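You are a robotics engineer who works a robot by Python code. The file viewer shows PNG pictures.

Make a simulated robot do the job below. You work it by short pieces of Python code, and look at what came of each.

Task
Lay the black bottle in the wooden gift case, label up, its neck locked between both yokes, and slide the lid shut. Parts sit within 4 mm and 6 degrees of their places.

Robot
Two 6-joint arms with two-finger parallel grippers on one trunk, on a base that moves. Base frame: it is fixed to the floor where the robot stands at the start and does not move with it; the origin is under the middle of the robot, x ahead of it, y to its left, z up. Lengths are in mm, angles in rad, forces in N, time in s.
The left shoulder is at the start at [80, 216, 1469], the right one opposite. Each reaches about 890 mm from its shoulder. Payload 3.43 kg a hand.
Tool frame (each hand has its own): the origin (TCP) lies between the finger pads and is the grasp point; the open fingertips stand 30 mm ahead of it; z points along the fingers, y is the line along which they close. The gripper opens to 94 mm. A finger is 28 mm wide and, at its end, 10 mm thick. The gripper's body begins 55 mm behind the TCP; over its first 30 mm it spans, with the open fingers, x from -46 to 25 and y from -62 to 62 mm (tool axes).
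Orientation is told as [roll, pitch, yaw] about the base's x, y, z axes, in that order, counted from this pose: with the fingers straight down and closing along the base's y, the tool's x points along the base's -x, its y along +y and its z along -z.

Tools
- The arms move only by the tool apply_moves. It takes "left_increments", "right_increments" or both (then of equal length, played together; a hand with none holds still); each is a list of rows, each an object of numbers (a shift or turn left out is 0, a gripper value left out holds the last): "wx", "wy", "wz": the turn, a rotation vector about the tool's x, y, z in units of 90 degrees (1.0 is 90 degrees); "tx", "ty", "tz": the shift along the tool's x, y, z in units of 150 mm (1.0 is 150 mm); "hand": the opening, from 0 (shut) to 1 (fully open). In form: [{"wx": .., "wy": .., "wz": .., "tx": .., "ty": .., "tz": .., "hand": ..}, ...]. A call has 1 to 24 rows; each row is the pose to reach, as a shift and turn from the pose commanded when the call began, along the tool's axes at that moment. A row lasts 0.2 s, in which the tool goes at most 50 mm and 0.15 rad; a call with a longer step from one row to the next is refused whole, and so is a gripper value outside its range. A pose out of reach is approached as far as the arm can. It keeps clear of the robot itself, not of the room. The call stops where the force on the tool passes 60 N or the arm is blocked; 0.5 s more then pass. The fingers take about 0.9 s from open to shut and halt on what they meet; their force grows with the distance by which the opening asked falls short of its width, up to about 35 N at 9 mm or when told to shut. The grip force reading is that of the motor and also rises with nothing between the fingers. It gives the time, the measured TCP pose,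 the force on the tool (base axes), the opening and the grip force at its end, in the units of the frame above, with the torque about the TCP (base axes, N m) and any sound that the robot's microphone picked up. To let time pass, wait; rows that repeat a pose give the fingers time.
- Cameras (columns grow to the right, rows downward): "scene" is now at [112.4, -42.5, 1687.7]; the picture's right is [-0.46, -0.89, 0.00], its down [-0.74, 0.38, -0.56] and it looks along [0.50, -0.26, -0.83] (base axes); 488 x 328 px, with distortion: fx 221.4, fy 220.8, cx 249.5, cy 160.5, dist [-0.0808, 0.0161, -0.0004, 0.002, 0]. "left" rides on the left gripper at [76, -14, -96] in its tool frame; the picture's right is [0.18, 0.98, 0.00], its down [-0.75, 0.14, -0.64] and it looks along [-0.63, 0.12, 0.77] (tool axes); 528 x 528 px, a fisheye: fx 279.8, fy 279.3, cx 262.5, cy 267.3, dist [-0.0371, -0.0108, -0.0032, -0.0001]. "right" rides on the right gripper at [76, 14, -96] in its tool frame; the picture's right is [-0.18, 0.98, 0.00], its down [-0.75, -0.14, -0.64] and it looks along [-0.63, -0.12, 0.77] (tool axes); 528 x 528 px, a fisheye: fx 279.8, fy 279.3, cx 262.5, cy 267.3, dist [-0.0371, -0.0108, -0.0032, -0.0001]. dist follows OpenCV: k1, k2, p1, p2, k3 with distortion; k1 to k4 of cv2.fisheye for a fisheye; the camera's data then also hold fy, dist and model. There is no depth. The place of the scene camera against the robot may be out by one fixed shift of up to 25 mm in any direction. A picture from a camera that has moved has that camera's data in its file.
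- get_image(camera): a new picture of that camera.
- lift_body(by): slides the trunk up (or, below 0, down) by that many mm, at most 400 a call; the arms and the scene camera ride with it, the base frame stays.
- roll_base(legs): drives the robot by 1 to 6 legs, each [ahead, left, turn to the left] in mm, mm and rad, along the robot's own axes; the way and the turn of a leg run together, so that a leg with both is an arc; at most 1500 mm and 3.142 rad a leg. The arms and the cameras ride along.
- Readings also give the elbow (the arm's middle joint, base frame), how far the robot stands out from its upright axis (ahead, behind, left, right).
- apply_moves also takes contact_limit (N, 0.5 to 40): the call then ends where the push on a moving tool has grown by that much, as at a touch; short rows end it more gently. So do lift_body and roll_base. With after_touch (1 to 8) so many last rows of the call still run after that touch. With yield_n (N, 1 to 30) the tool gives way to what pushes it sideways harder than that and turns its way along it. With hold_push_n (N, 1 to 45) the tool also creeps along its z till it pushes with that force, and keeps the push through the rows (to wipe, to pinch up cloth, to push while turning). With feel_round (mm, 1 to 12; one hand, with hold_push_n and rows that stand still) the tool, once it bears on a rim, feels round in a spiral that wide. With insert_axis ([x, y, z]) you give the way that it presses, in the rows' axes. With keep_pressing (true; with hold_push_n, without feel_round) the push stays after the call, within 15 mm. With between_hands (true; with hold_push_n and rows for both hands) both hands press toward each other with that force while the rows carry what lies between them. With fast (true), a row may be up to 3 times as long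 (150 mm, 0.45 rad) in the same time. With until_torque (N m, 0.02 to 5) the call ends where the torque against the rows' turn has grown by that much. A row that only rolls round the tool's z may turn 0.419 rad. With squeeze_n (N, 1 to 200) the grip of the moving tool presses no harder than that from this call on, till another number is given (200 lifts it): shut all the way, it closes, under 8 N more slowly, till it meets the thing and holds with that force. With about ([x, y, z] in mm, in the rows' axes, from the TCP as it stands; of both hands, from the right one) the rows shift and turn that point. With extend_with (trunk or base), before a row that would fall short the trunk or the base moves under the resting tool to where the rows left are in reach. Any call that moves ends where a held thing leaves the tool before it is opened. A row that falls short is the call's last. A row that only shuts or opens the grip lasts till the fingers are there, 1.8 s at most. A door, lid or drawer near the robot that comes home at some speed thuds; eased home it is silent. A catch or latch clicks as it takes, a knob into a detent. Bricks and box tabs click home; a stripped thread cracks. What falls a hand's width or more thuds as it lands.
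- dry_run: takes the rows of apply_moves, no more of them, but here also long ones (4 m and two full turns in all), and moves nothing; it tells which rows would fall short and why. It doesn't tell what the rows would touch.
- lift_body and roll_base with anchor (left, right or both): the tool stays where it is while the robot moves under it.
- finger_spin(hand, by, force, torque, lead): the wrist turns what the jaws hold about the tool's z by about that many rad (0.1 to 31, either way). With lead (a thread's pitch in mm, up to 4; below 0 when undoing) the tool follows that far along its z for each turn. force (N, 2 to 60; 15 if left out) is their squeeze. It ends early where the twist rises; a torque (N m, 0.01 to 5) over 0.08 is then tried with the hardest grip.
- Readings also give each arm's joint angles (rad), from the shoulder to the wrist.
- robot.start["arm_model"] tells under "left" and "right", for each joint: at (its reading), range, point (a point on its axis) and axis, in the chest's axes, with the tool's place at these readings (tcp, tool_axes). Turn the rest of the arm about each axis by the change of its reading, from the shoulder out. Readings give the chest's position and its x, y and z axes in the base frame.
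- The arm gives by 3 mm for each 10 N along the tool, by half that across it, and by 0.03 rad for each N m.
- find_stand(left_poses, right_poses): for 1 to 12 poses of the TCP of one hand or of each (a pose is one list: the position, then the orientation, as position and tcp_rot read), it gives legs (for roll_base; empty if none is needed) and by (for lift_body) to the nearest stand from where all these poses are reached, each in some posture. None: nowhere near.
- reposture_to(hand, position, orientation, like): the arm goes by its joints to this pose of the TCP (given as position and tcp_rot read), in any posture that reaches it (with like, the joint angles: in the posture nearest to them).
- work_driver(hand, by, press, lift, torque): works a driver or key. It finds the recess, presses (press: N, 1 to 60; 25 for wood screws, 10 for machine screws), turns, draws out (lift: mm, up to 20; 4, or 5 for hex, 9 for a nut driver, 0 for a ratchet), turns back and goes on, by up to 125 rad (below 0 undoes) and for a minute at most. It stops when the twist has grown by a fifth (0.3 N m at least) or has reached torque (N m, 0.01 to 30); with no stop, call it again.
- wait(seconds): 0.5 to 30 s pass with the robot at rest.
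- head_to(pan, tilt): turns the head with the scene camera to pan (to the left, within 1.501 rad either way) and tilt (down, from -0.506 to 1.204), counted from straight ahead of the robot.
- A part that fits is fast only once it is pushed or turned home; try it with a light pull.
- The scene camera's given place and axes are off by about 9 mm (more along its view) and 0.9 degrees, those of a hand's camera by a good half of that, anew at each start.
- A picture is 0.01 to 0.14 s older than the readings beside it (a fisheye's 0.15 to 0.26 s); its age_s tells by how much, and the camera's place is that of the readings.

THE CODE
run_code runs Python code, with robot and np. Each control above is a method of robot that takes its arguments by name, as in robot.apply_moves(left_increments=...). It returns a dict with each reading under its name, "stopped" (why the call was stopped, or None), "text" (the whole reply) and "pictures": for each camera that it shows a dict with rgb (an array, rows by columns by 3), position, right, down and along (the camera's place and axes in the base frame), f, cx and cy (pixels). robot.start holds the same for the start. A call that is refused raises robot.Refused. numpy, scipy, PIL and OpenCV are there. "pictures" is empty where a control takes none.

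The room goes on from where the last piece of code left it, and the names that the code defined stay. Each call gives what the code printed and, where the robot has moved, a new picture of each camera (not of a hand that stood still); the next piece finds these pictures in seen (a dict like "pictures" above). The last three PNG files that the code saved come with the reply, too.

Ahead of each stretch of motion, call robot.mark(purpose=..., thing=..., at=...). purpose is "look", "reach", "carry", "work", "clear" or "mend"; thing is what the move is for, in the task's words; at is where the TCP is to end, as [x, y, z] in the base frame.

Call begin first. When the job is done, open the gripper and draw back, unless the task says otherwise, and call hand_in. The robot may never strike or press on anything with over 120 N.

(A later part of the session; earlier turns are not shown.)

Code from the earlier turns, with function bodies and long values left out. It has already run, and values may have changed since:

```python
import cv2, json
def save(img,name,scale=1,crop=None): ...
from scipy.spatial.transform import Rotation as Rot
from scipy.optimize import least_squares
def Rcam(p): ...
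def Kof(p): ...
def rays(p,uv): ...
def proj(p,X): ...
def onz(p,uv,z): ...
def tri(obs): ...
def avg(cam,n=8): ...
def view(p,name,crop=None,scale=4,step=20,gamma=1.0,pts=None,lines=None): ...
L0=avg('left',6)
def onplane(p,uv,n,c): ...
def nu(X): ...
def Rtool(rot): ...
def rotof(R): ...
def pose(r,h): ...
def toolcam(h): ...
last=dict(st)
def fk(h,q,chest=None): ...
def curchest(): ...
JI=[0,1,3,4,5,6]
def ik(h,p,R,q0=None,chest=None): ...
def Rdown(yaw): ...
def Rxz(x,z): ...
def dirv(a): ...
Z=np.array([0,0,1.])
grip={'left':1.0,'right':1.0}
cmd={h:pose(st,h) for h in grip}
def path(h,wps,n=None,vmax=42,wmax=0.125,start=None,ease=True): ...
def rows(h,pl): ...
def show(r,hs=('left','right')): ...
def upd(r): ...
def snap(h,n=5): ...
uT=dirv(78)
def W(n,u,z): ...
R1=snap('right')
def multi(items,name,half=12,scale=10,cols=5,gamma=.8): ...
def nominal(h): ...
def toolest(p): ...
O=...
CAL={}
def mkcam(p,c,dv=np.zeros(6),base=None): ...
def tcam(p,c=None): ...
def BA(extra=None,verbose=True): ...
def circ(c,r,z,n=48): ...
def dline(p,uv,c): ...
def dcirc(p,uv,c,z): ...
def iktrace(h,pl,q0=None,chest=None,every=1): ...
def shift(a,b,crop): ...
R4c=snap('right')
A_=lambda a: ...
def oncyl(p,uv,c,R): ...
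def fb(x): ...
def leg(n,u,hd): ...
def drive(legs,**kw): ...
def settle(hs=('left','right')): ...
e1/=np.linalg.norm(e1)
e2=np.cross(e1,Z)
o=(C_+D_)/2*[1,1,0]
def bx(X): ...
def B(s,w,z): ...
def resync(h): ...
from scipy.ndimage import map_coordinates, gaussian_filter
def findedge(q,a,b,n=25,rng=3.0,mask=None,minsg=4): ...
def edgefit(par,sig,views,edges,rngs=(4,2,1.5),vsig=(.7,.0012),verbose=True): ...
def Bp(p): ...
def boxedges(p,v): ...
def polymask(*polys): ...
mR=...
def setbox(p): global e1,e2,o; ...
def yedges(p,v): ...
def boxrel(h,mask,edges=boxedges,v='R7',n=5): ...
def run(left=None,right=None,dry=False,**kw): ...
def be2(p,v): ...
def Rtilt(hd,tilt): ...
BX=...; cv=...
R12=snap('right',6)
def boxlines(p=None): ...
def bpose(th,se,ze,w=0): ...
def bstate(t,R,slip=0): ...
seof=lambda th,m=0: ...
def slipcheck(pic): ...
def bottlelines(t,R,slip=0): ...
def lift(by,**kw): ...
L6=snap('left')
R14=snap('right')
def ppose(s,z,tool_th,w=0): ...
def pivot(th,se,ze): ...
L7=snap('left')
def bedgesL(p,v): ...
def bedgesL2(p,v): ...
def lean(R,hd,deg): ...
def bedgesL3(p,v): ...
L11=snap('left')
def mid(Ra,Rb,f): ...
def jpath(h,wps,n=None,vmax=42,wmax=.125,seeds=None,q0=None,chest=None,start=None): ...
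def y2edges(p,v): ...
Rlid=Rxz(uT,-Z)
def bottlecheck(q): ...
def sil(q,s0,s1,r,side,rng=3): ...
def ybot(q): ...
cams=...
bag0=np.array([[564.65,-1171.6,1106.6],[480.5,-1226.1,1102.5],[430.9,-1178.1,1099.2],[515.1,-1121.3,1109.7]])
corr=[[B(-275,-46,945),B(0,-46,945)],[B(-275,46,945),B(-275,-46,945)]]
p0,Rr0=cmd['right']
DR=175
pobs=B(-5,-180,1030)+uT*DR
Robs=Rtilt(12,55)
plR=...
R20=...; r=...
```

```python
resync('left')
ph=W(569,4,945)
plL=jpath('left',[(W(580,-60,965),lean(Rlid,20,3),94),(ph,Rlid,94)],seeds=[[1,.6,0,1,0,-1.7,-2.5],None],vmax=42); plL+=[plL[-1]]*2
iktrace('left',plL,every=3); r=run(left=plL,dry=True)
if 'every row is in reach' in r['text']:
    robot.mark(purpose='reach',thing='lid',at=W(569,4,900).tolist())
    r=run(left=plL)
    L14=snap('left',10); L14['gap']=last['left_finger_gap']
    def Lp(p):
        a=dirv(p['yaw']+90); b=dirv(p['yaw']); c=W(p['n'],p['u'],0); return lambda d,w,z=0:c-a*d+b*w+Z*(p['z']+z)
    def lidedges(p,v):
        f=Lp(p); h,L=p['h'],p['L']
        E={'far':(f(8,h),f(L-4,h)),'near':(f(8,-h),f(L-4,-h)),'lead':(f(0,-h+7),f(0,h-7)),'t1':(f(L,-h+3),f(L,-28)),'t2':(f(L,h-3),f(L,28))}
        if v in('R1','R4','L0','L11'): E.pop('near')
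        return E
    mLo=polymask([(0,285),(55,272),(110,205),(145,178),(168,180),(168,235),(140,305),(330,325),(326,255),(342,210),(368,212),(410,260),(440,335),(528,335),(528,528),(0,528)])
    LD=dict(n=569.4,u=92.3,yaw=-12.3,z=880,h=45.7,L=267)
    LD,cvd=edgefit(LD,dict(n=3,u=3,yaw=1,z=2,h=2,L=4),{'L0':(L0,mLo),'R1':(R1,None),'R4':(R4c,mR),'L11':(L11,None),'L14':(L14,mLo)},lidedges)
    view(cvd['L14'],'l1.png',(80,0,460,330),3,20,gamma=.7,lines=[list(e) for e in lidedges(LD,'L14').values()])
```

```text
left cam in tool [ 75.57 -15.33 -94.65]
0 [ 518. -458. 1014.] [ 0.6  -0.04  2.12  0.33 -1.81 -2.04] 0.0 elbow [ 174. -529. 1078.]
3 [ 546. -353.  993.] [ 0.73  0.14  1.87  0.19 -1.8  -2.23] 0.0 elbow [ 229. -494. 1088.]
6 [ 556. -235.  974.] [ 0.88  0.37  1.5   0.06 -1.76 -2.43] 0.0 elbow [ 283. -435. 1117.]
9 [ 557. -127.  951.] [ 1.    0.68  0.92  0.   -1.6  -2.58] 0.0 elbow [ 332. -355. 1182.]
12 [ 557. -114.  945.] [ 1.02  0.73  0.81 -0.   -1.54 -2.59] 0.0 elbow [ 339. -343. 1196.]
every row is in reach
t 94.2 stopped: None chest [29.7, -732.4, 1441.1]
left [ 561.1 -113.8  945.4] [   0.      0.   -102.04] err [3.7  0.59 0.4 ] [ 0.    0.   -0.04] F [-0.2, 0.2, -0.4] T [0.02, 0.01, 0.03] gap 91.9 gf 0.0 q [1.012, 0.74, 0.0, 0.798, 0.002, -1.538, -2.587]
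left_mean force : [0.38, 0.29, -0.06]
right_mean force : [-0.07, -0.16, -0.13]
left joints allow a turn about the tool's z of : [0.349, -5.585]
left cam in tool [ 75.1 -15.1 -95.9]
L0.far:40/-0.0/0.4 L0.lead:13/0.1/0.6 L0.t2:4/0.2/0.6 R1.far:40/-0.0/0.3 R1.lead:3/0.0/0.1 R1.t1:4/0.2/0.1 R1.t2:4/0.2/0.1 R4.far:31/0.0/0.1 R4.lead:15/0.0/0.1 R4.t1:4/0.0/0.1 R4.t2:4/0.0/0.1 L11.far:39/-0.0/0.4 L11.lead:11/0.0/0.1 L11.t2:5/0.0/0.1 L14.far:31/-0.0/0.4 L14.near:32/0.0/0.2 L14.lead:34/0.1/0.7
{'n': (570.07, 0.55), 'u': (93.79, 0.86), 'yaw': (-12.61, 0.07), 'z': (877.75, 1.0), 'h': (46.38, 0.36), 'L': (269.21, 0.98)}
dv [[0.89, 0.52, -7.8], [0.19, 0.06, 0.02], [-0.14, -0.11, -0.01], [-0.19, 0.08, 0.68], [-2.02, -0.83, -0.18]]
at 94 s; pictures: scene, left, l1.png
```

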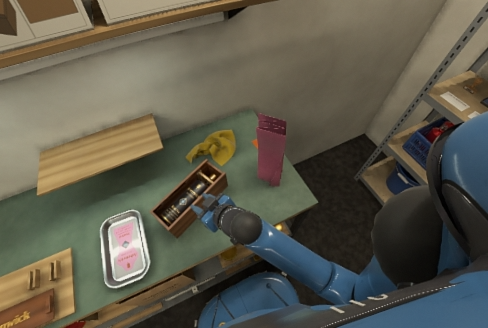

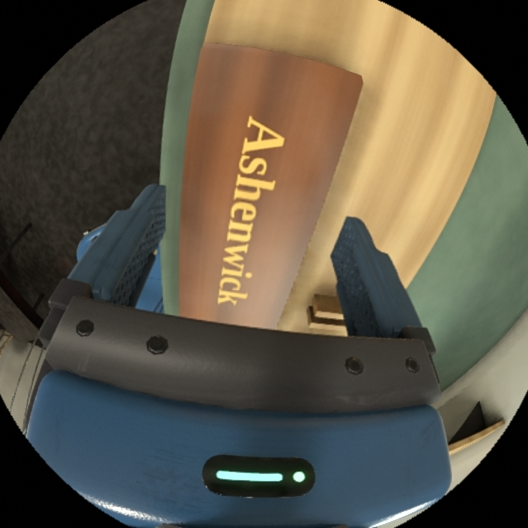

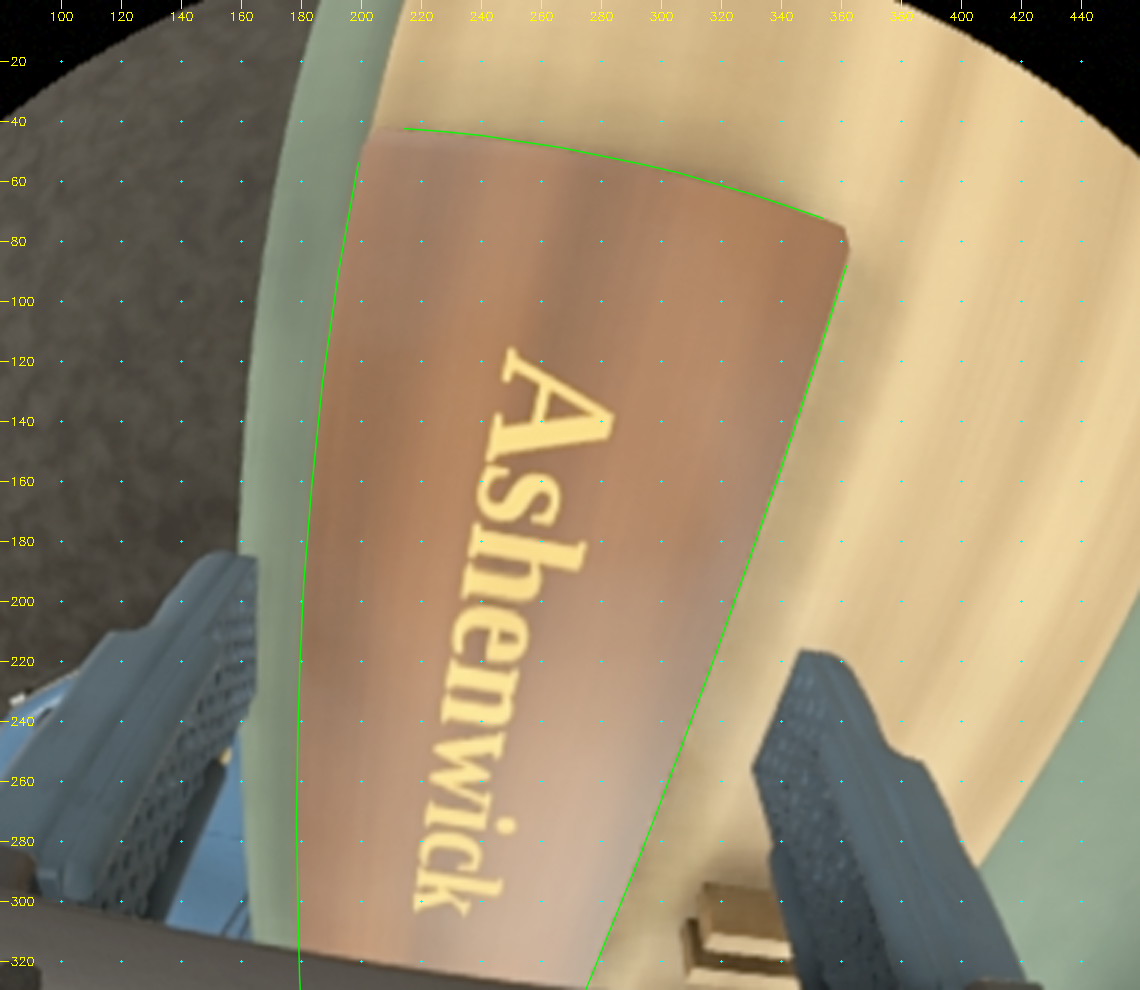

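```python
mLo=polymask([(0,285),(55,272),(110,205),(145,178),(168,180),(168,235),(140,303),(330,322),(326,255),(342,210),(368,212),(410,260),(440,335),(528,335),(528,528),(0,528)])
LD=dict(n=569.4,u=93,yaw=-12.5,z=879.8,h=45.7,L=268)
LD,cvd=edgefit(LD,dict(n=3,u=3,yaw=1,z=.5,h=2,L=4),{'R1':(R1,None),'R4':(R4c,mR),'L11':(L11,None),'L14':(L14,mLo)},lidedges,rngs=(5,2,1.5))
t,R=cvd['L14']['toolc']; print(nu(t),np.degrees(rotof(R)))
print('idot',tri([(cvd['L14'],(248.3,275.3)),(cvd['R1'],O['R1']['idot']),(cvd['R4'],O['R4']['idot'])]))
fL=Lp(LD); Rl=Rxz(dirv(LD['yaw']+90),-Z)
cmd['left']=(t,R)
p1=fL(92,0,34.5)
pl=path('left',[(p1,Rl)],n=4); pl=[(pl[0][0],pl[0][1],87/94)]+[(a[0],a[1],87/94 if i==0 else 1.0) for i,a in enumerate(pl[1:])]+[(p1,Rl,1.0)]*2
r=run(left=pl)
L15=snap('left',10); L15['gap']=last['left_finger_gap']
LD2,cvd=edgefit(LD,dict(n=1,u=1,yaw=.1,z=.5,h=2),{'L14':(L14,mLo),'L15':(L15,mLo)},lidedges,rngs=(5,2,1.5),vsig=(1.2,.0015))
def lidrel(q,p):
    t,R=q['toolc']; f=Lp(p); X=np.array([f(92,-p['h']),f(92,p['h']),f(0,0),f(200,0)]); print('lid in tool',((X-t)@R).round(2).tolist()); return (X-t)@R
X=lidrel(cvd['L15'],LD2)
view(cvd['L15'],'l1.png',(110,0,420,330),3,20,gamma=.7,lines=[list(e) for e in lidedges(LD2,'L14').values()])
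```

```text
R1.far:40/-0.0/0.2 R1.lead:3/-0.0/0.1 R1.t1:4/0.2/0.1 R1.t2:4/0.2/0.1 R4.far:31/0.0/0.1 R4.lead:15/-0.0/0.1 R4.t1:4/0.0/0.1 R4.t2:4/0.1/0.1 L11.far:39/0.0/0.4 L11.lead:11/-0.0/0.1 L11.t2:5/0.0/0.1 L14.far:31/-0.1/0.3 L14.near:32/0.0/0.2 L14.lead:34/0.0/0.7
{'n': (570.04, 0.57), 'u': (94.22, 0.85), 'yaw': (-12.55, 0.07), 'z': (877.52, 1.02), 'h': (46.45, 0.36), 'L': (269.54, 0.98)}
dv [[0.43, 0.08, 0.06], [-0.0, 0.01, 0.09], [0.03, 0.26, 0.65], [-1.9, -0.46, -0.19]]
[[570.23   4.07 945.16]] [   0.11   -0.42 -101.72]
idot (array([ 551.19, -185.06,  879.72]), [array([-0.1,  0.1]), array([-0.2,  0.1]), array([0.3, 0.1])])
t 95.4 stopped: None chest [29.8, -732.4, 1441.1]
left [ 556.3 -115.9  911.6] [  -0.06    0.29 -102.85] err [-0.88  0.26 -0.42] [ 0.29 -0.01 -0.3 ] F [0.3, 1.2, -0.2] T [0.01, 0.02, 0.05] gap 94.1 gf 0.0 q [1.012, 0.754, 0.0, 0.663, -0.005, -1.414, -2.601]
left_mean force : [0.3, -0.25, -0.07]
right_mean force : [0.11, -0.43, 0.25]
left joints allow a turn about the tool's z of : [0.349, -5.585]
left cam in tool [ 75.68 -13.96 -95.31]
L14.far:31/-0.0/0.4 L14.near:32/0.0/0.2 L14.lead:34/0.1/0.7 L15.far:19/-0.0/0.4 L15.near:26/0.0/0.2 L15.lead:39/0.0/0.5
{'n': (571.43, 1.02), 'u': (94.57, 0.69), 'yaw': (-12.8, 0.08), 'z': (877.53, 0.5), 'h': (46.38, 0.33)}
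dv [[-0.84, -0.39, -0.45], [-0.5, 0.14, 0.43]]
lid in tool [[0.23, -43.98, 34.16], [0.17, 48.78, 34.05], [92.2, 2.46, 34.59], [-107.8, 2.33, 33.54]]
at 95 s; pictures: scene, left, l1.png
```

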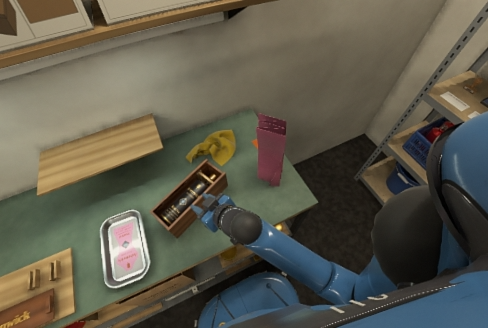

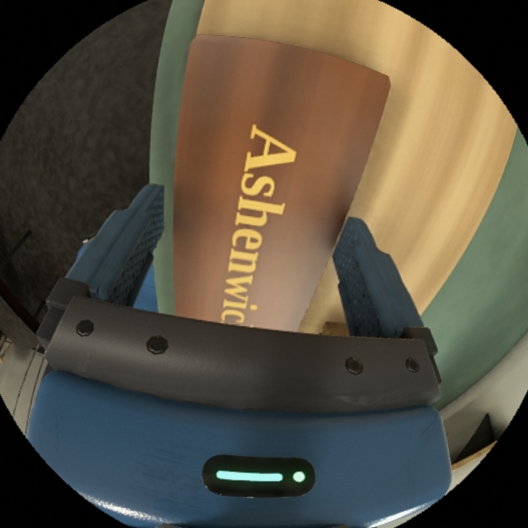

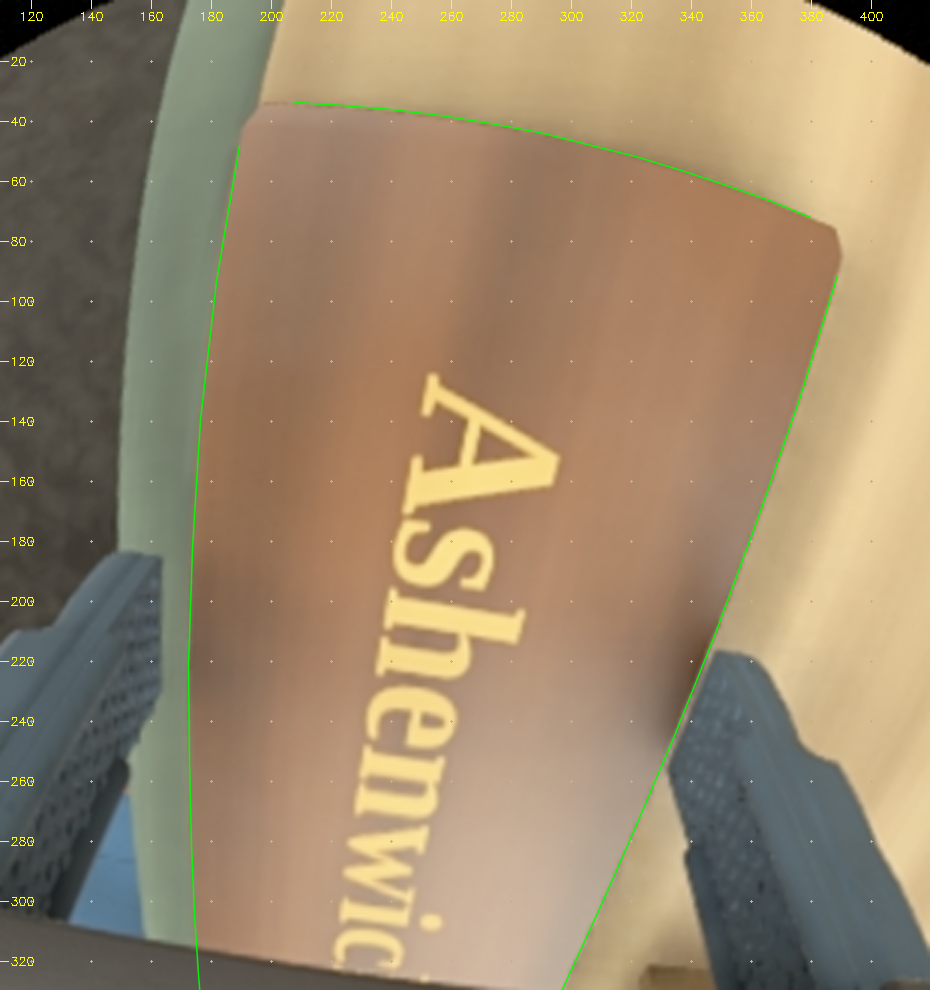

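```python
Rl2=Rot.from_rotvec(np.radians([-.2,0,0])).as_matrix()@Rl
p2=cmd['left'][0]+Rl[:,1]*2.3
r=run(left=[(p2,Rl2,1.0)]*3)
L16=snap('left',10); L16['gap']=last['left_finger_gap']
LD3=dict(LD2,z=879.5,h=45.7)
LD3,cvd=edgefit(LD3,dict(n=1,u=1,yaw=.1,h=2),{'L16':(L16,mLo)},lidedges,rngs=(5,2,1.5),vsig=(1.2,.0015))
X=lidrel(cvd['L16'],LD3)
view(cvd['L16'],'l1.png',(140,160,380,290),5,10,gamma=.7)
```

```text
t 96.1 stopped: None chest [29.8, -732.4, 1441.1]
left [ 558.7 -117.2  912.7] [  -0.06    0.29 -102.85] err [-0.72 -0.54  0.68] [ 0.49 -0.01 -0.3 ] F [-1.0, 0.8, 0.2] T [0.01, -0.03, 0.01] gap 94.1 gf 0.0 q [1.009, 0.756, 0.0, 0.663, -0.005, -1.414, -2.597]
left_mean force : [-0.28, -0.07, -0.22]
right_mean force : [0.06, 0.73, 0.15]
left joints allow a turn about the tool's z of : [0.349, -5.585]
left cam in tool [ 76.37 -14.53 -95.9 ]
L16.far:21/0.0/0.5 L16.near:25/0.0/0.2 L16.lead:36/-0.0/0.6
{'n': (571.66, 0.8), 'u': (94.4, 0.79), 'yaw': (-12.83, 0.08), 'h': (45.66, 0.42)}
dv [[-0.27, 0.3, 0.02]]
lid in tool [[0.29, -45.56, 33.2], [0.18, 45.76, 33.05], [92.24, 0.21, 33.59], [-107.76, -0.03, 32.58]]
at 96 s; pictures: scene, l1.png
```

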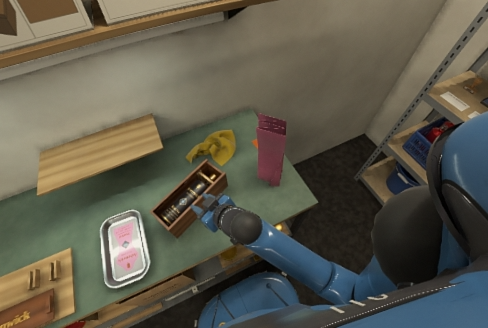

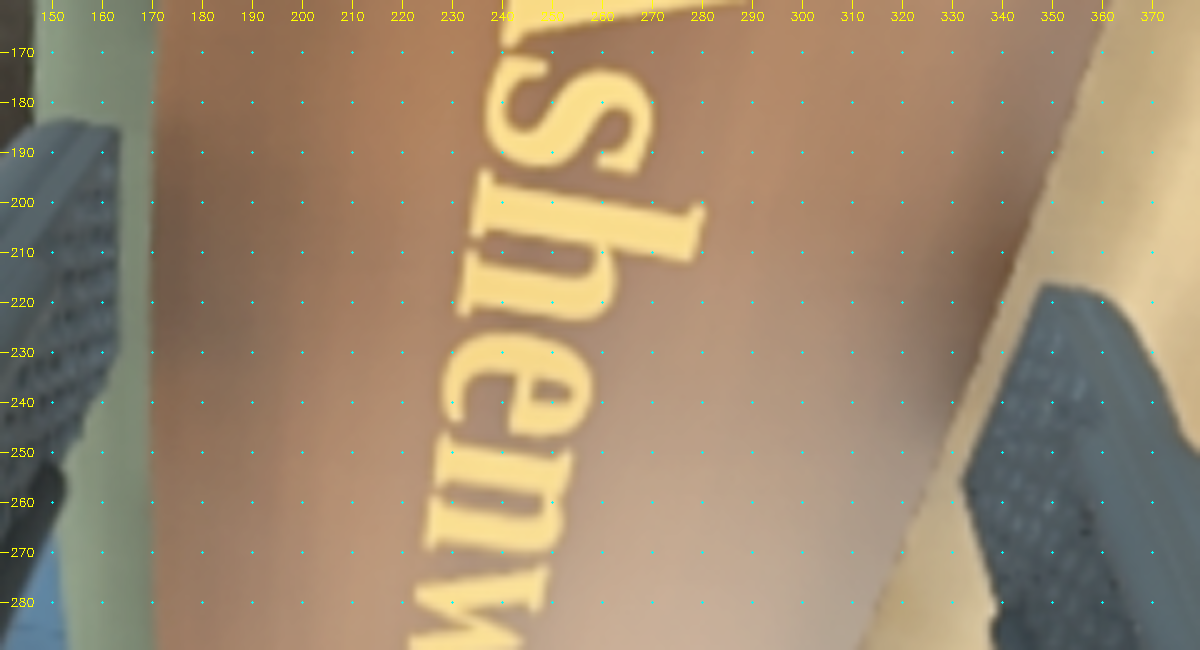

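```python
p3=cmd['left'][0]
r=run(left=[(p3-Z*d,Rl2,1.0) for d in (2,4.5,8,11.5,14.5)],contact_limit=4)
if r['stopped'] is None:
    L17=snap('left',6); L17['gap']=94.1
    r=run(left=[(cmd['left'][0],Rl2,0.0)],squeeze_n=200)
L18=snap('left',10); L18['gap']=last['left_finger_gap']
LD4,cvd=edgefit(LD3,dict(n=1,u=1,yaw=.1,h=2),{'L16':(L18,mLo)},lidedges,rngs=(5,2,1.5),vsig=(1.2,.0015))
X=lidrel(cvd['L16'],LD4)
view(cvd['L16'],'l1.png',(110,0,420,330),3,20,gamma=.7,lines=[list(e) for e in lidedges(LD4,'L14').values()])
```

```text
t 97.5 stopped: None chest [29.9, -732.2, 1441.1]
left [ 559.6 -116.1  896.6] [  -0.06    0.29 -102.85] err [ 0.18  0.56 -0.92] [ 0.49 -0.01 -0.3 ] F [-0.2, 0.2, 1.1] T [-0.02, 0.01, 0.01] gap 94.1 gf 0.1 q [1.009, 0.81, 0.0, 0.504, -0.005, -1.311, -2.597]
left joints allow a turn about the tool's z of : [0.349, -5.585]
left cam in tool [ 76.74 -13.79 -95.7 ]
t 98.5 stopped: None chest [30.0, -732.0, 1441.1]
left [ 559.9 -114.7  896.6] [  -0.17    0.34 -102.85] err [ 0.48  1.96 -0.92] [ 0.57  0.09 -0.3 ] F [0.1, 1.4, -0.2] T [0.03, -0.02, -0.04] gap 91.6 gf 35.3 q [1.009, 0.813, 0.0, 0.499, -0.007, -1.307, -2.595]
left_mean force : [0.02, 0.3, 0.07]
right_mean force : [0.09, 0.21, -0.32]
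left joints allow a turn about the tool's z of : [0.349, -5.585]
left cam in tool [ 75.44 -14.28 -95.71]
L16.far:14/-0.0/0.4 L16.near:16/0.0/0.1 L16.lead:38/-0.0/0.4
{'n': (572.13, 0.9), 'u': (94.28, 0.79), 'yaw': (-13.11, 0.14), 'h': (45.54, 0.48)}
dv [[-0.64, 0.31, -0.01]]
lid in tool [[-1.62, -45.88, 17.03], [-2.34, 45.2, 16.75], [90.02, 0.38, 17.44], [-109.98, -1.2, 16.25]]
at 99 s; pictures: scene, left, l1.png
```

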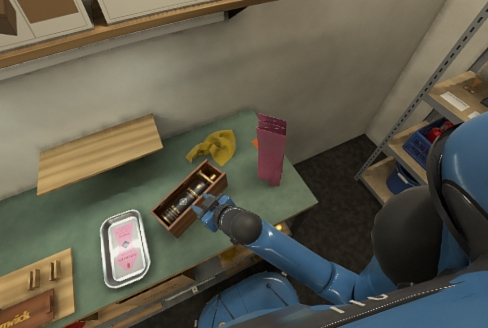

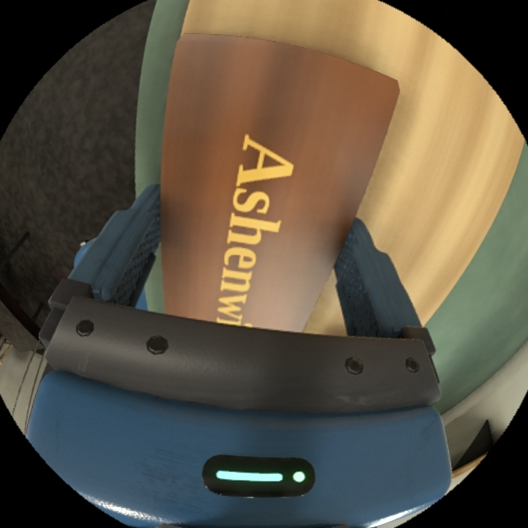

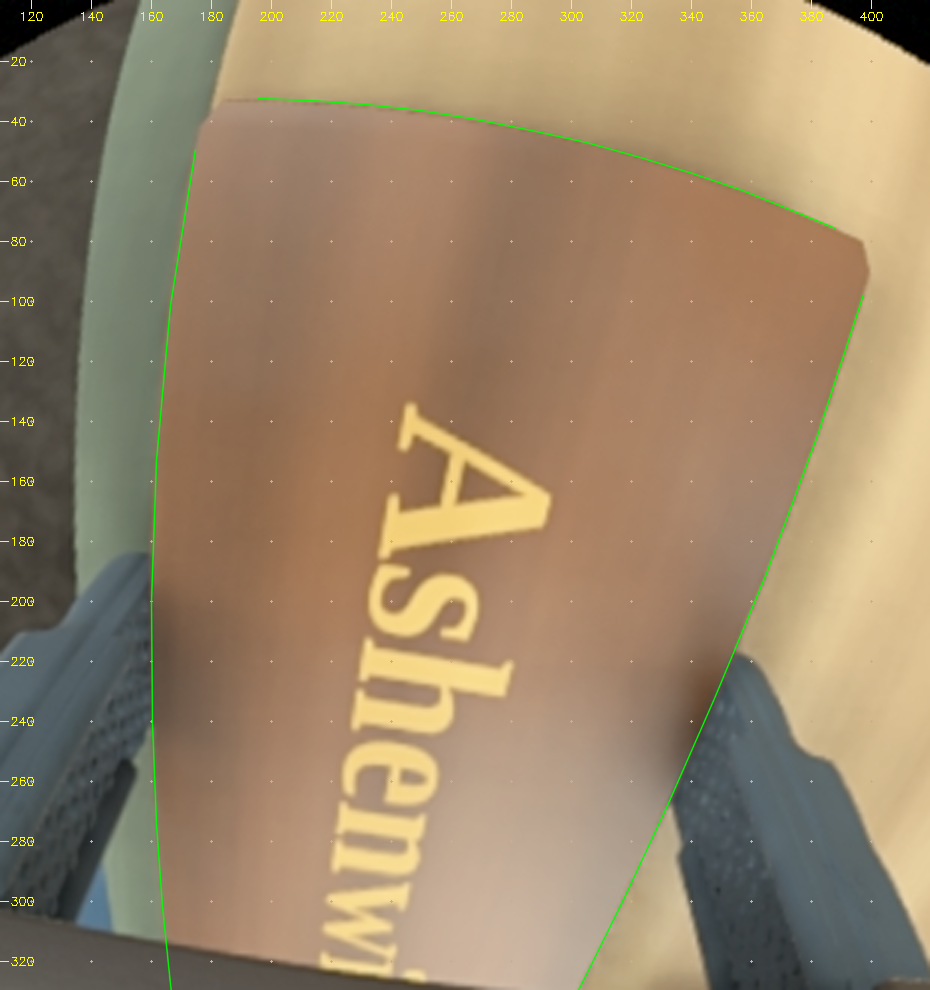

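```python
resync('left'); p0,Rl0=cmd['left']
robot.mark(purpose='carry',thing='lid',at=B(-100,0,964).tolist())
r=run(left=path('left',[(p0+Z*40,Rl0),(W(600,-70,1000),Rl0)],vmax=30))
L19=snap('left',6); L19['gap']=last['left_finger_gap']; print('lid shift in hand',shift(L18,L19,(220,125,300,250)))
if r['stopped'] is None and last['left_finger_gap']>88:
    lg=leg(185,-707-DR,-12); print(lg); r=drive([lg])
```

```text
left cam in tool [ 75.44 -14.28 -95.71]
t 100.4 stopped: None chest [29.9, -732.1, 1441.1]
left [ 573.7 -194.9 1002.2] [  -0.17    0.34 -102.85] err [ 1.37 -1.68  2.2 ] [-0.06  0.01 -0.12] F [-0.4, -0.5, -0.2] T [0.03, -0.02, -0.03] gap 91.6 gf 34.6 q [0.888, 0.565, 0.0, 1.286, -0.007, -1.848, -2.478]
left joints allow a turn about the tool's z of : [0.524, -5.411]
left cam in tool [ 74.79 -15.78 -96.11]
lid shift in hand [ 0.01 -0.06]
[3.2452392609247696, -172.12062144047212, -0.003439510239319571]
t 102.1 stopped: None chest [-0.9, -897.6, 1441.0]
left [ 543.7 -364.8  999.7] [   0.     -0.11 -103.3 ] err [-0.88 -1.17  2.01] [-0.36 -0.1  -0.22] F [0.6, 0.2, -0.3] T [0.02, -0.02, -0.01] gap 91.6 gf 34.9 q [0.892, 0.567, 0.0, 1.281, -0.002, -1.847, -2.48]
right [  398.3 -1011.8  1030.3] [ -0.11 -55.    12.03] err [-1.33 -0.47  0.38] [ 0.12 -0.06  0.3 ] F [-0.8, 0.9, -0.2] T [0.01, -0.02, -0.02] gap 38.9 gf 0.1 q [-0.59, -0.367, 0.0, 2.236, -0.173, -0.92, 0.202]
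[-3.9, -900.1, -0.216] [[ 185.74 -878.17 1441.  ]]
at 102 s; pictures: scene, right, left
```

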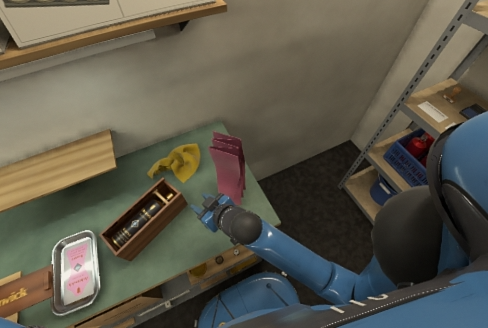

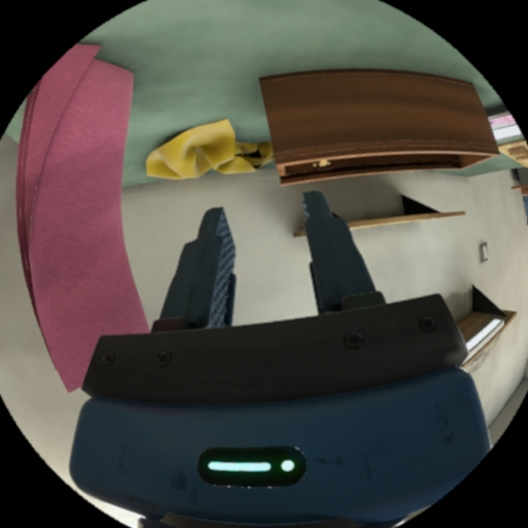

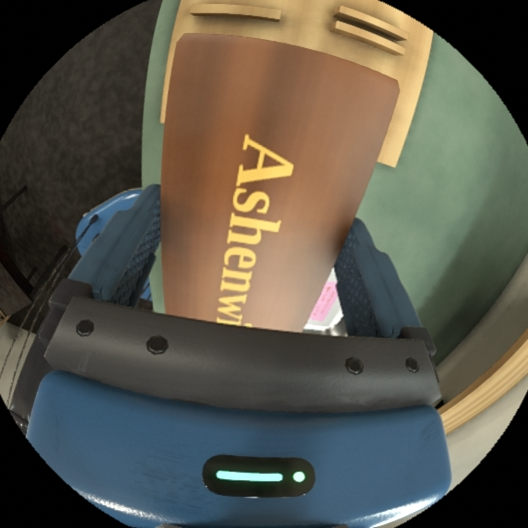

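```python
settle()
R21=snap('right',10); R21['gap']=last['right_finger_gap']
def bedgesS(p,v):
    B=Bp(p); L,Wo,Wi,zt=[p[k] for k in('L','Wo','Wi','zt')]
    return {'no':(B(3,-Wo,zt),B(L-4,-Wo,zt)),'fo':(B(3,Wo,zt),B(L-4,Wo,zt)),'v0':(B(0,-Wo,855),B(0,-Wo,935)),'v1':(B(L,-Wo,855),B(L,-Wo,950)),'nb':(B(4,-Wo,850),B(L-4,-Wo,850))}
_,cvs=edgefit(BX,dict(ox=.01),{'R20':(R20,None),'R21':(R21,None)},bedgesS,rngs=(4,2,1.2),vsig=(2,.002))
view(cvs['R21'],'r2.png',(230,60,400,200),6,10,gamma=.7,lines=boxlines())
resync('left'); Rin=Rxz(e1,-Z)
plL=path('left',[(W(680,-520,1000),lean(mid(cmd['left'][1],Rin,.5),-12,4)),(B(100,25,1002),lean(Rin,0,2)),(B(-30,8,998),Rin),(B(-97,2,984),Rin),(B(-101,0,966),Rin)],vmax=36)
print(len(plL)); iktrace('left',plL,every=2); print([bx(a[0])[0].round(0).tolist() for a in plL[-8:]]); r=run(left=plL,dry=True)
```

```text
t 102.6 stopped: None chest [-3.2, -901.8, 1440.4]
left [ 543.6 -369.4 1000.9] [   0.      0.17 -103.3 ] err [-0.98 -5.77  3.21] [-0.08 -0.16 -0.22] F [0.6, -0.5, -1.5] T [0.07, -0.03, 0.0] gap 91.6 gf 35.2 q [0.89, 0.567, 0.0, 1.283, -0.002, -1.847, -2.48]
right [  397.  -1015.   1030.2] [  0.11 -55.06  11.69] err [-2.63 -3.67  0.28] [ 0.26 -0.09  0.15] F [-0.2, -0.4, 1.2] T [-0.01, 0.02, -0.03] gap 38.9 gf 0.0 q [-0.588, -0.367, 0.0, 2.236, -0.171, -0.92, 0.202]
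left_mean force : [0.27, 0.05, -0.95]
right_mean force : [-0.12, -0.39, 0.1]
right cam in tool [ 75.74  13.87 -96.33]
R20.no:40/0.0/0.1 R20.fo:40/0.1/0.1 R20.v0:14/-1.7/0.3 R20.v1:23/0.2/0.3 R20.nb:40/-0.4/0.2 R21.no:36/-0.1/0.2 R21.fo:40/0.1/0.1 R21.v0:17/0.0/0.1 R21.v1:16/0.0/0.5 R21.nb:40/0.0/0.2
{'ox': (569.91, 0.01)}
dv [[-3.01, -3.06, 0.47], [-6.87, -3.61, -7.84]]
left cam in tool [ 75.31 -14.76 -97.07]
22
0 [ 544. -382. 1001.] [ 0.87  0.54  1.33 -0.   -1.86 -2.45] 0.0 elbow [ 294. -575. 1149.]
2 [ 546. -444. 1001.] [ 0.78  0.44  1.49  0.01 -1.92 -2.3 ] 0.0 elbow [ 280. -608. 1128.]
4 [ 550. -515. 1000.] [ 0.65  0.35  1.63  0.02 -1.95 -2.11] 0.0 elbow [ 264. -642. 1112.]
6 [ 553. -586. 1000.] [ 0.5   0.28  1.73  0.03 -1.96 -1.91] 0.0 elbow [ 252. -669. 1103.]
8 [ 557. -657. 1000.] [ 0.34  0.25  1.78  0.02 -1.96 -1.69] 0.0 elbow [ 244. -692. 1098.]
10 [ 562. -727. 1001.] [ 0.17  0.26  1.76  0.   -1.97 -1.46] 0.0 elbow [ 249. -714. 1100.]
12 [ 568. -798. 1002.] [ 0.01  0.3   1.71 -0.01 -1.96 -1.23] 0.0 elbow [ 261. -737. 1105.]
14 [ 573. -869. 1002.] [-0.13  0.37  1.6  -0.01 -1.94 -1.02] 0.0 elbow [ 278. -765. 1117.]
16 [ 579. -940. 1001.] [-0.26  0.48  1.43 -0.01 -1.9  -0.89] 0.0 elbow [ 298. -798. 1135.]
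18 [  586. -1011.   997.] [-0.36  0.61  1.2  -0.   -1.8  -0.78] 0.0 elbow [ 320. -838. 1164.]
20 [  592. -1066.   980.] [-0.43  0.74  0.9  -0.   -1.64 -0.71] 0.0 elbow [ 338. -873. 1199.]
21 [  591. -1069.   966.] [-0.44  0.75  0.84 -0.   -1.59 -0.7 ] 0.0 elbow [ 339. -875. 1201.]
[[98.0, 25.0, 1002.0], [63.0, 20.0, 1002.0], [28.0, 15.0, 1001.0], [-8.0, 11.0, 999.0], [-44.0, 7.0, 997.0], [-84.0, 4.0, 991.0], [-99.0, 1.0, 980.0], [-101.0, -0.0, 966.0]]
every row is in reach
at 103 s; pictures: scene, right, left, r2.png
```

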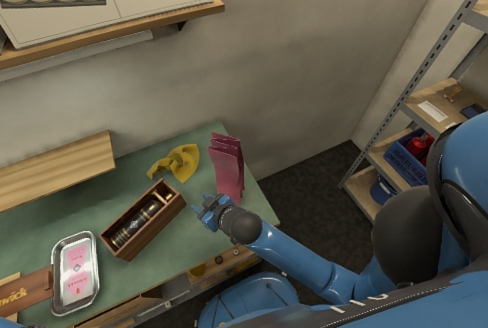

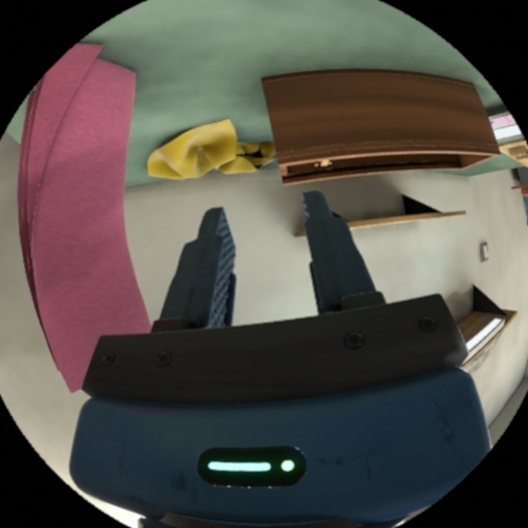

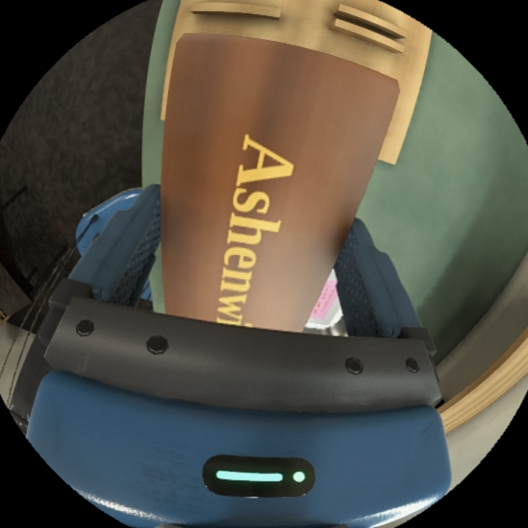

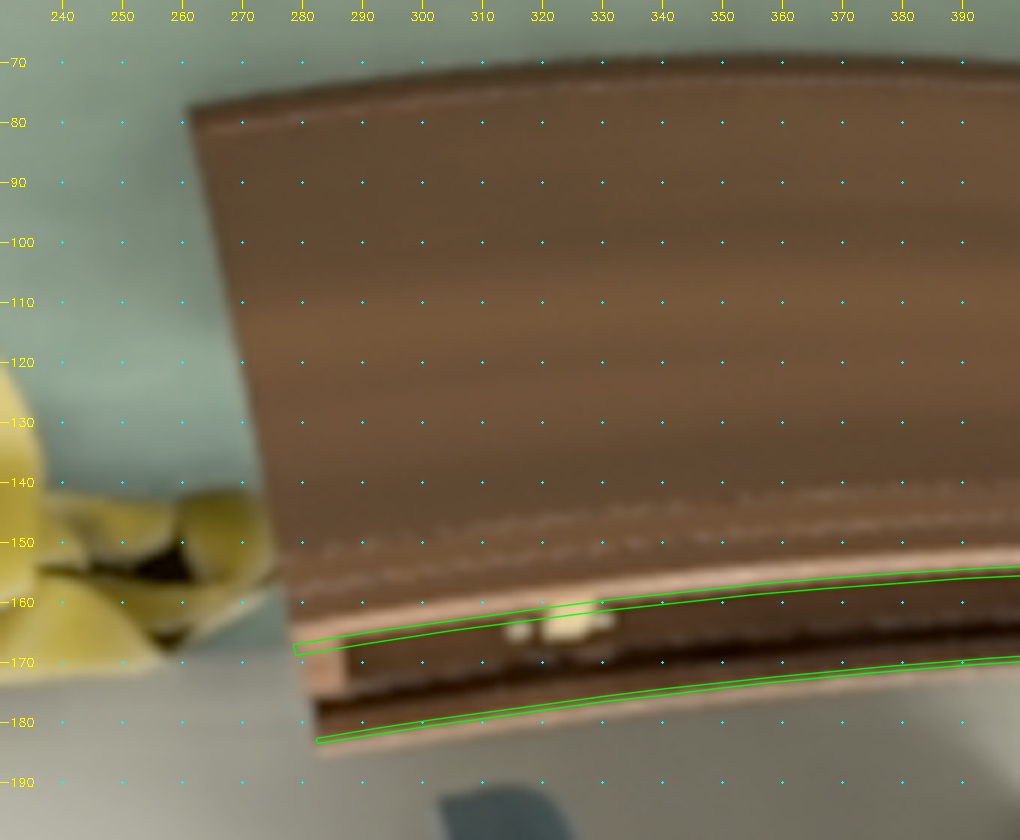

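```python
q=mkcam(R21,CAL['right']); Wo=BX['Wo']; zt=BX['zt']
Xc=np.array([B(0,-Wo,zt),B(0,Wo,zt),B(0,-Wo,850),B(278,-Wo,zt),B(278,-Wo,850)]); uvc=np.array([(277.8,164.2),(282.7,186),(260.8,77.3),(499.5,151.7),(475,83)])
print(proj(q,Xc))
multi([(R21,u,str(i)) for i,u in enumerate(uvc)],'m.png',half=10)
```

```text
[[275.35 164.93]
 [280.73 185.83]
 [257.79  76.75]
 [500.15 154.86]
 [471.89  82.43]]
at 103 s; pictures: m.png
```

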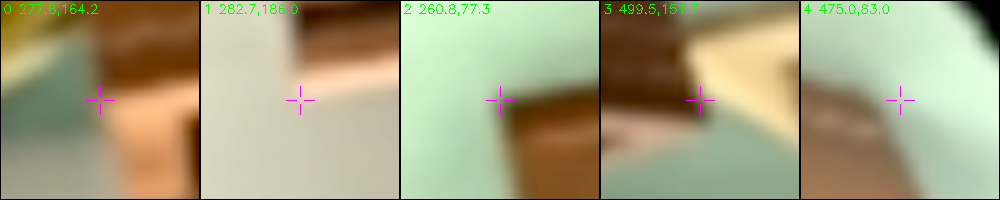

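```python
uvc=np.array([(277.8,164.2),(282.7,186),(260.6,77.3),(500.3,154.2),(471.7,81.5)])
r=run(left=plL+[plL[-1]]*2)
L20=snap('left',10); L20['gap']=last['left_finger_gap']; R22=snap('right',12); R22['gap']=39
print('lid shift in hand',shift(L18,L20,(220,125,300,250)))
view(mkcam(L20,CAL['left']),'l1.png',(130,0,450,130),3,10,gamma=.7,lines=boxlines())
view(R22,'r2.png',(220,130,320,200),10,10,gamma=.7)
```

```text
t 107.5 stopped: None chest [-3.2, -902.2, 1440.4]
left [  591.  -1068.    968.6] [ -0.06  -0.29 -77.98] err [-0.37  0.69  2.6 ] [-0.29 -0.   -0.25] F [0.3, -0.5, -0.9] T [0.06, 0.05, 0.02] gap 91.6 gf 34.3 q [-0.436, 0.742, 0.0, 0.866, 0.003, -1.604, -0.71]
left_mean force : [0.04, -0.01, -1.26]
right_mean force : [0.11, 0.06, -0.05]
left joints allow a turn about the tool's z of : [2.269, -3.665]
left cam in tool [ 75.6  -15.49 -95.36]
right cam in tool [ 75.74  14.06 -96.31]
lid shift in hand [-0.18 -0.12]
at 108 s; pictures: scene, left, l1.png, r2.png
```

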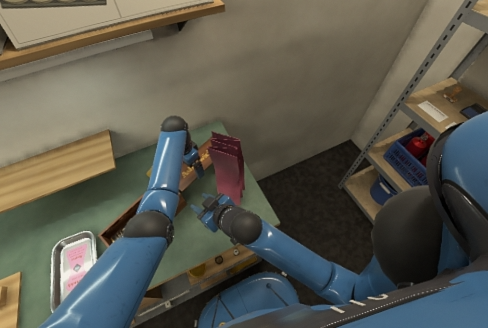

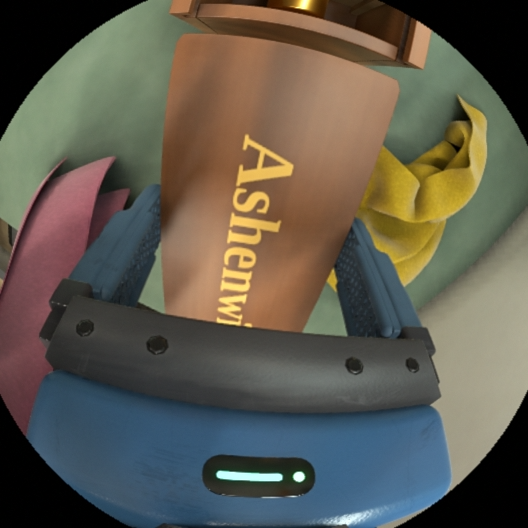

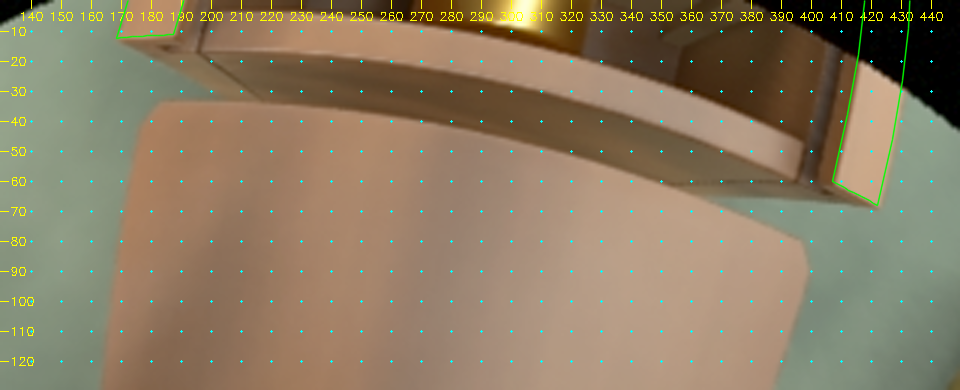

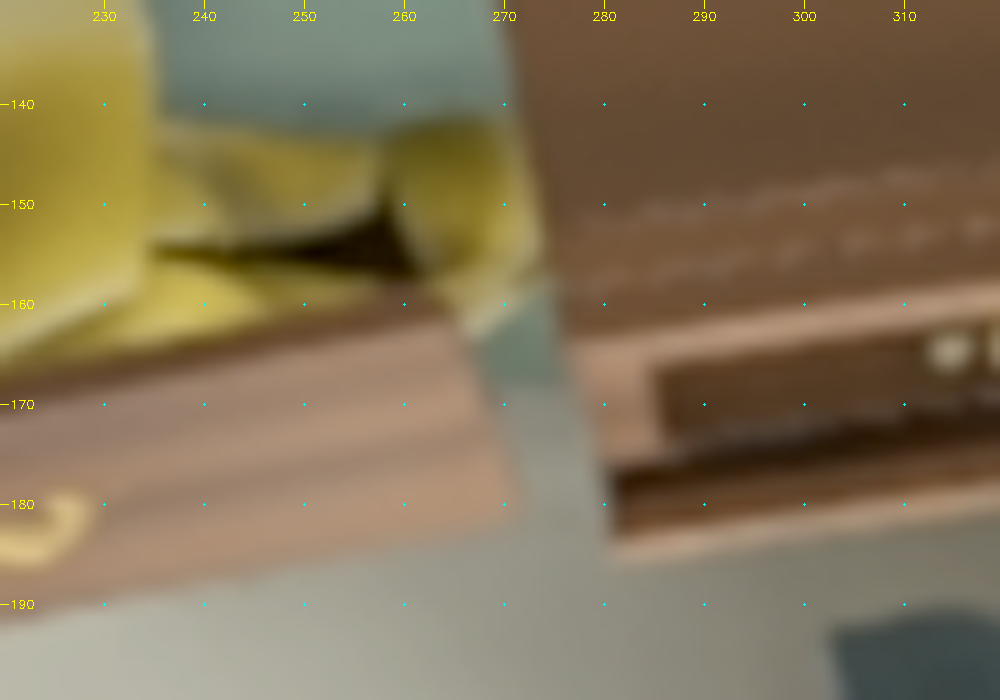

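```python
def pnp(pic,X,uv,vs=(2,.002)):
    s=least_squares(lambda d:np.r_[(proj(mkcam(pic,CAL[pic['hand']],d),X)-uv).ravel()/.3,d/np.r_[[vs[0]]*3,[vs[1]]*3]],np.zeros(6),x_scale=[1,1,1,.001,.001,.001])
    print('pnp',s.x[:3],(s.fun[:-6]*.3).round(1)); return mkcam(pic,CAL[pic['hand']],s.x)
def zprofile(q,s0,s1,w,z0=930,z1=962):
    zs=np.arange(z0,z1,.1); g=cv2.cvtColor(q['rgb'],cv2.COLOR_RGB2GRAY).astype(float); acc=0
    for s_ in np.linspace(s0,s1,20):
        uv=proj(q,[B(s_,w,z) for z in zs]); acc=acc+map_coordinates(g,[uv[:,1],uv[:,0]],order=3)/20
    d=np.gradient(gaussian_filter(acc,3))*10
    return [(round(zs[i],1),int(d[i])) for i in range(1,len(zs)-1) if abs(d[i])>3 and abs(d[i])>=abs(d[i-1]) and abs(d[i])>abs(d[i+1])]
def sideview(pic,lead):
    sh=shift(R21,pic,(255,65,330,125)); q=pnp(pic,Xc,uvc+sh)
    P_=lambda *a:[(float(z),d) for z,d in zprofile(q,*a)]
    print('case near outer',P_(10,35,-BX['Wo'])); print('case far inner',P_(10,35,BX['Wi']))
    print('lid near',P_(lead-22,lead-7,-45.8),'back',P_(lead-65,lead-45,-45.8)); print('lid far',P_(lead-22,lead-7,45.8),'back',P_(lead-65,lead-45,45.8)); return q
qs=sideview(R22,-11)
def topedges(p,v):
    B=Bp(p); Wo,Wi,zt,ze=[p[k] for k in('Wo','Wi','zt','ze')]
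    return {'eo':(B(0,-38,ze),B(0,38,ze)),'fo':(B(1,Wo,zt),B(18,Wo,zt)),'fi':(B(1,Wi,zt),B(18,Wi,zt)),'fe':(B(0,Wo-1,zt),B(0,Wi+1,zt)),'no':(B(.5,-Wo,zt),B(12,-Wo,zt)),'ni':(B(.5,-Wi,zt),B(12,-Wi,zt))}
_,cvt=edgefit(BX,dict(ox=.01),{'L':(L20,None)},topedges,rngs=(3,1.5),vsig=(2,.0015))
t,R=cvt['L']['toolc']; print(bx(t),np.degrees(rotof(R)))
LT=np.array([[90,-45.6+.2,17.55],[90,45.6+.2,17.3],[0,-.2,16.9],[-177,-.7,15.9]])
print(bx(t+LT@R.T))
view(cvt['L'],'l1.png',(160,0,230,55),12,10,gamma=.9,pts=t+LT@R.T)
view(cvt['L'],'l2.png',(370,40,440,100),12,10,gamma=.9,pts=t+LT@R.T)
```

```text
pnp [-2.08 -2.01  1.24] [ 0.1  0.2  0.1 -0.6 -0.5 -0.1  0.  -0.3  0.3  0.7]
case near outer [(940.9, 8), (943.1, -3), (946.6, 3), (948.8, -6), (953.5, 32), (956.5, -36), (960.8, -5)]
case far inner [(930.7, -26), (942.9, -9), (947.7, 10), (952.9, 27), (956.3, -12)]
lid near [(935.3, -26), (938.7, 18), (940.0, 18), (943.6, -21), (947.5, 25), (954.1, 5), (958.1, -6), (961.2, 5)] back [(937.4, 6), (940.2, 5), (943.6, -38), (947.6, 18), (953.9, 5), (957.8, 16), (961.3, -15)]
lid far [(933.4, -4), (938.3, 4)] back [(932.4, 3), (936.5, 3), (940.5, -5), (948.3, 15)]
L.eo:40/0.0/0.2 L.fo:6/0.1/0.1 L.fi:7/-0.1/0.0 L.fe:4/0.6/0.1 L.no:2/0.1/0.2 L.ni:2/0.0/0.0
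{'ox': (569.91, 0.01)}
dv [[-0.45, -0.04, -0.27]]
[[-100.34   -1.36  967.98]] [ -0.09  -0.26 -77.93]
[[ -10.26  -46.48  950.09]
 [ -10.57   44.72  950.2 ]
 [-100.41   -1.59  951.08]
 [-277.4    -2.7   952.88]]
at 108 s; pictures: l1.png, l2.png
```

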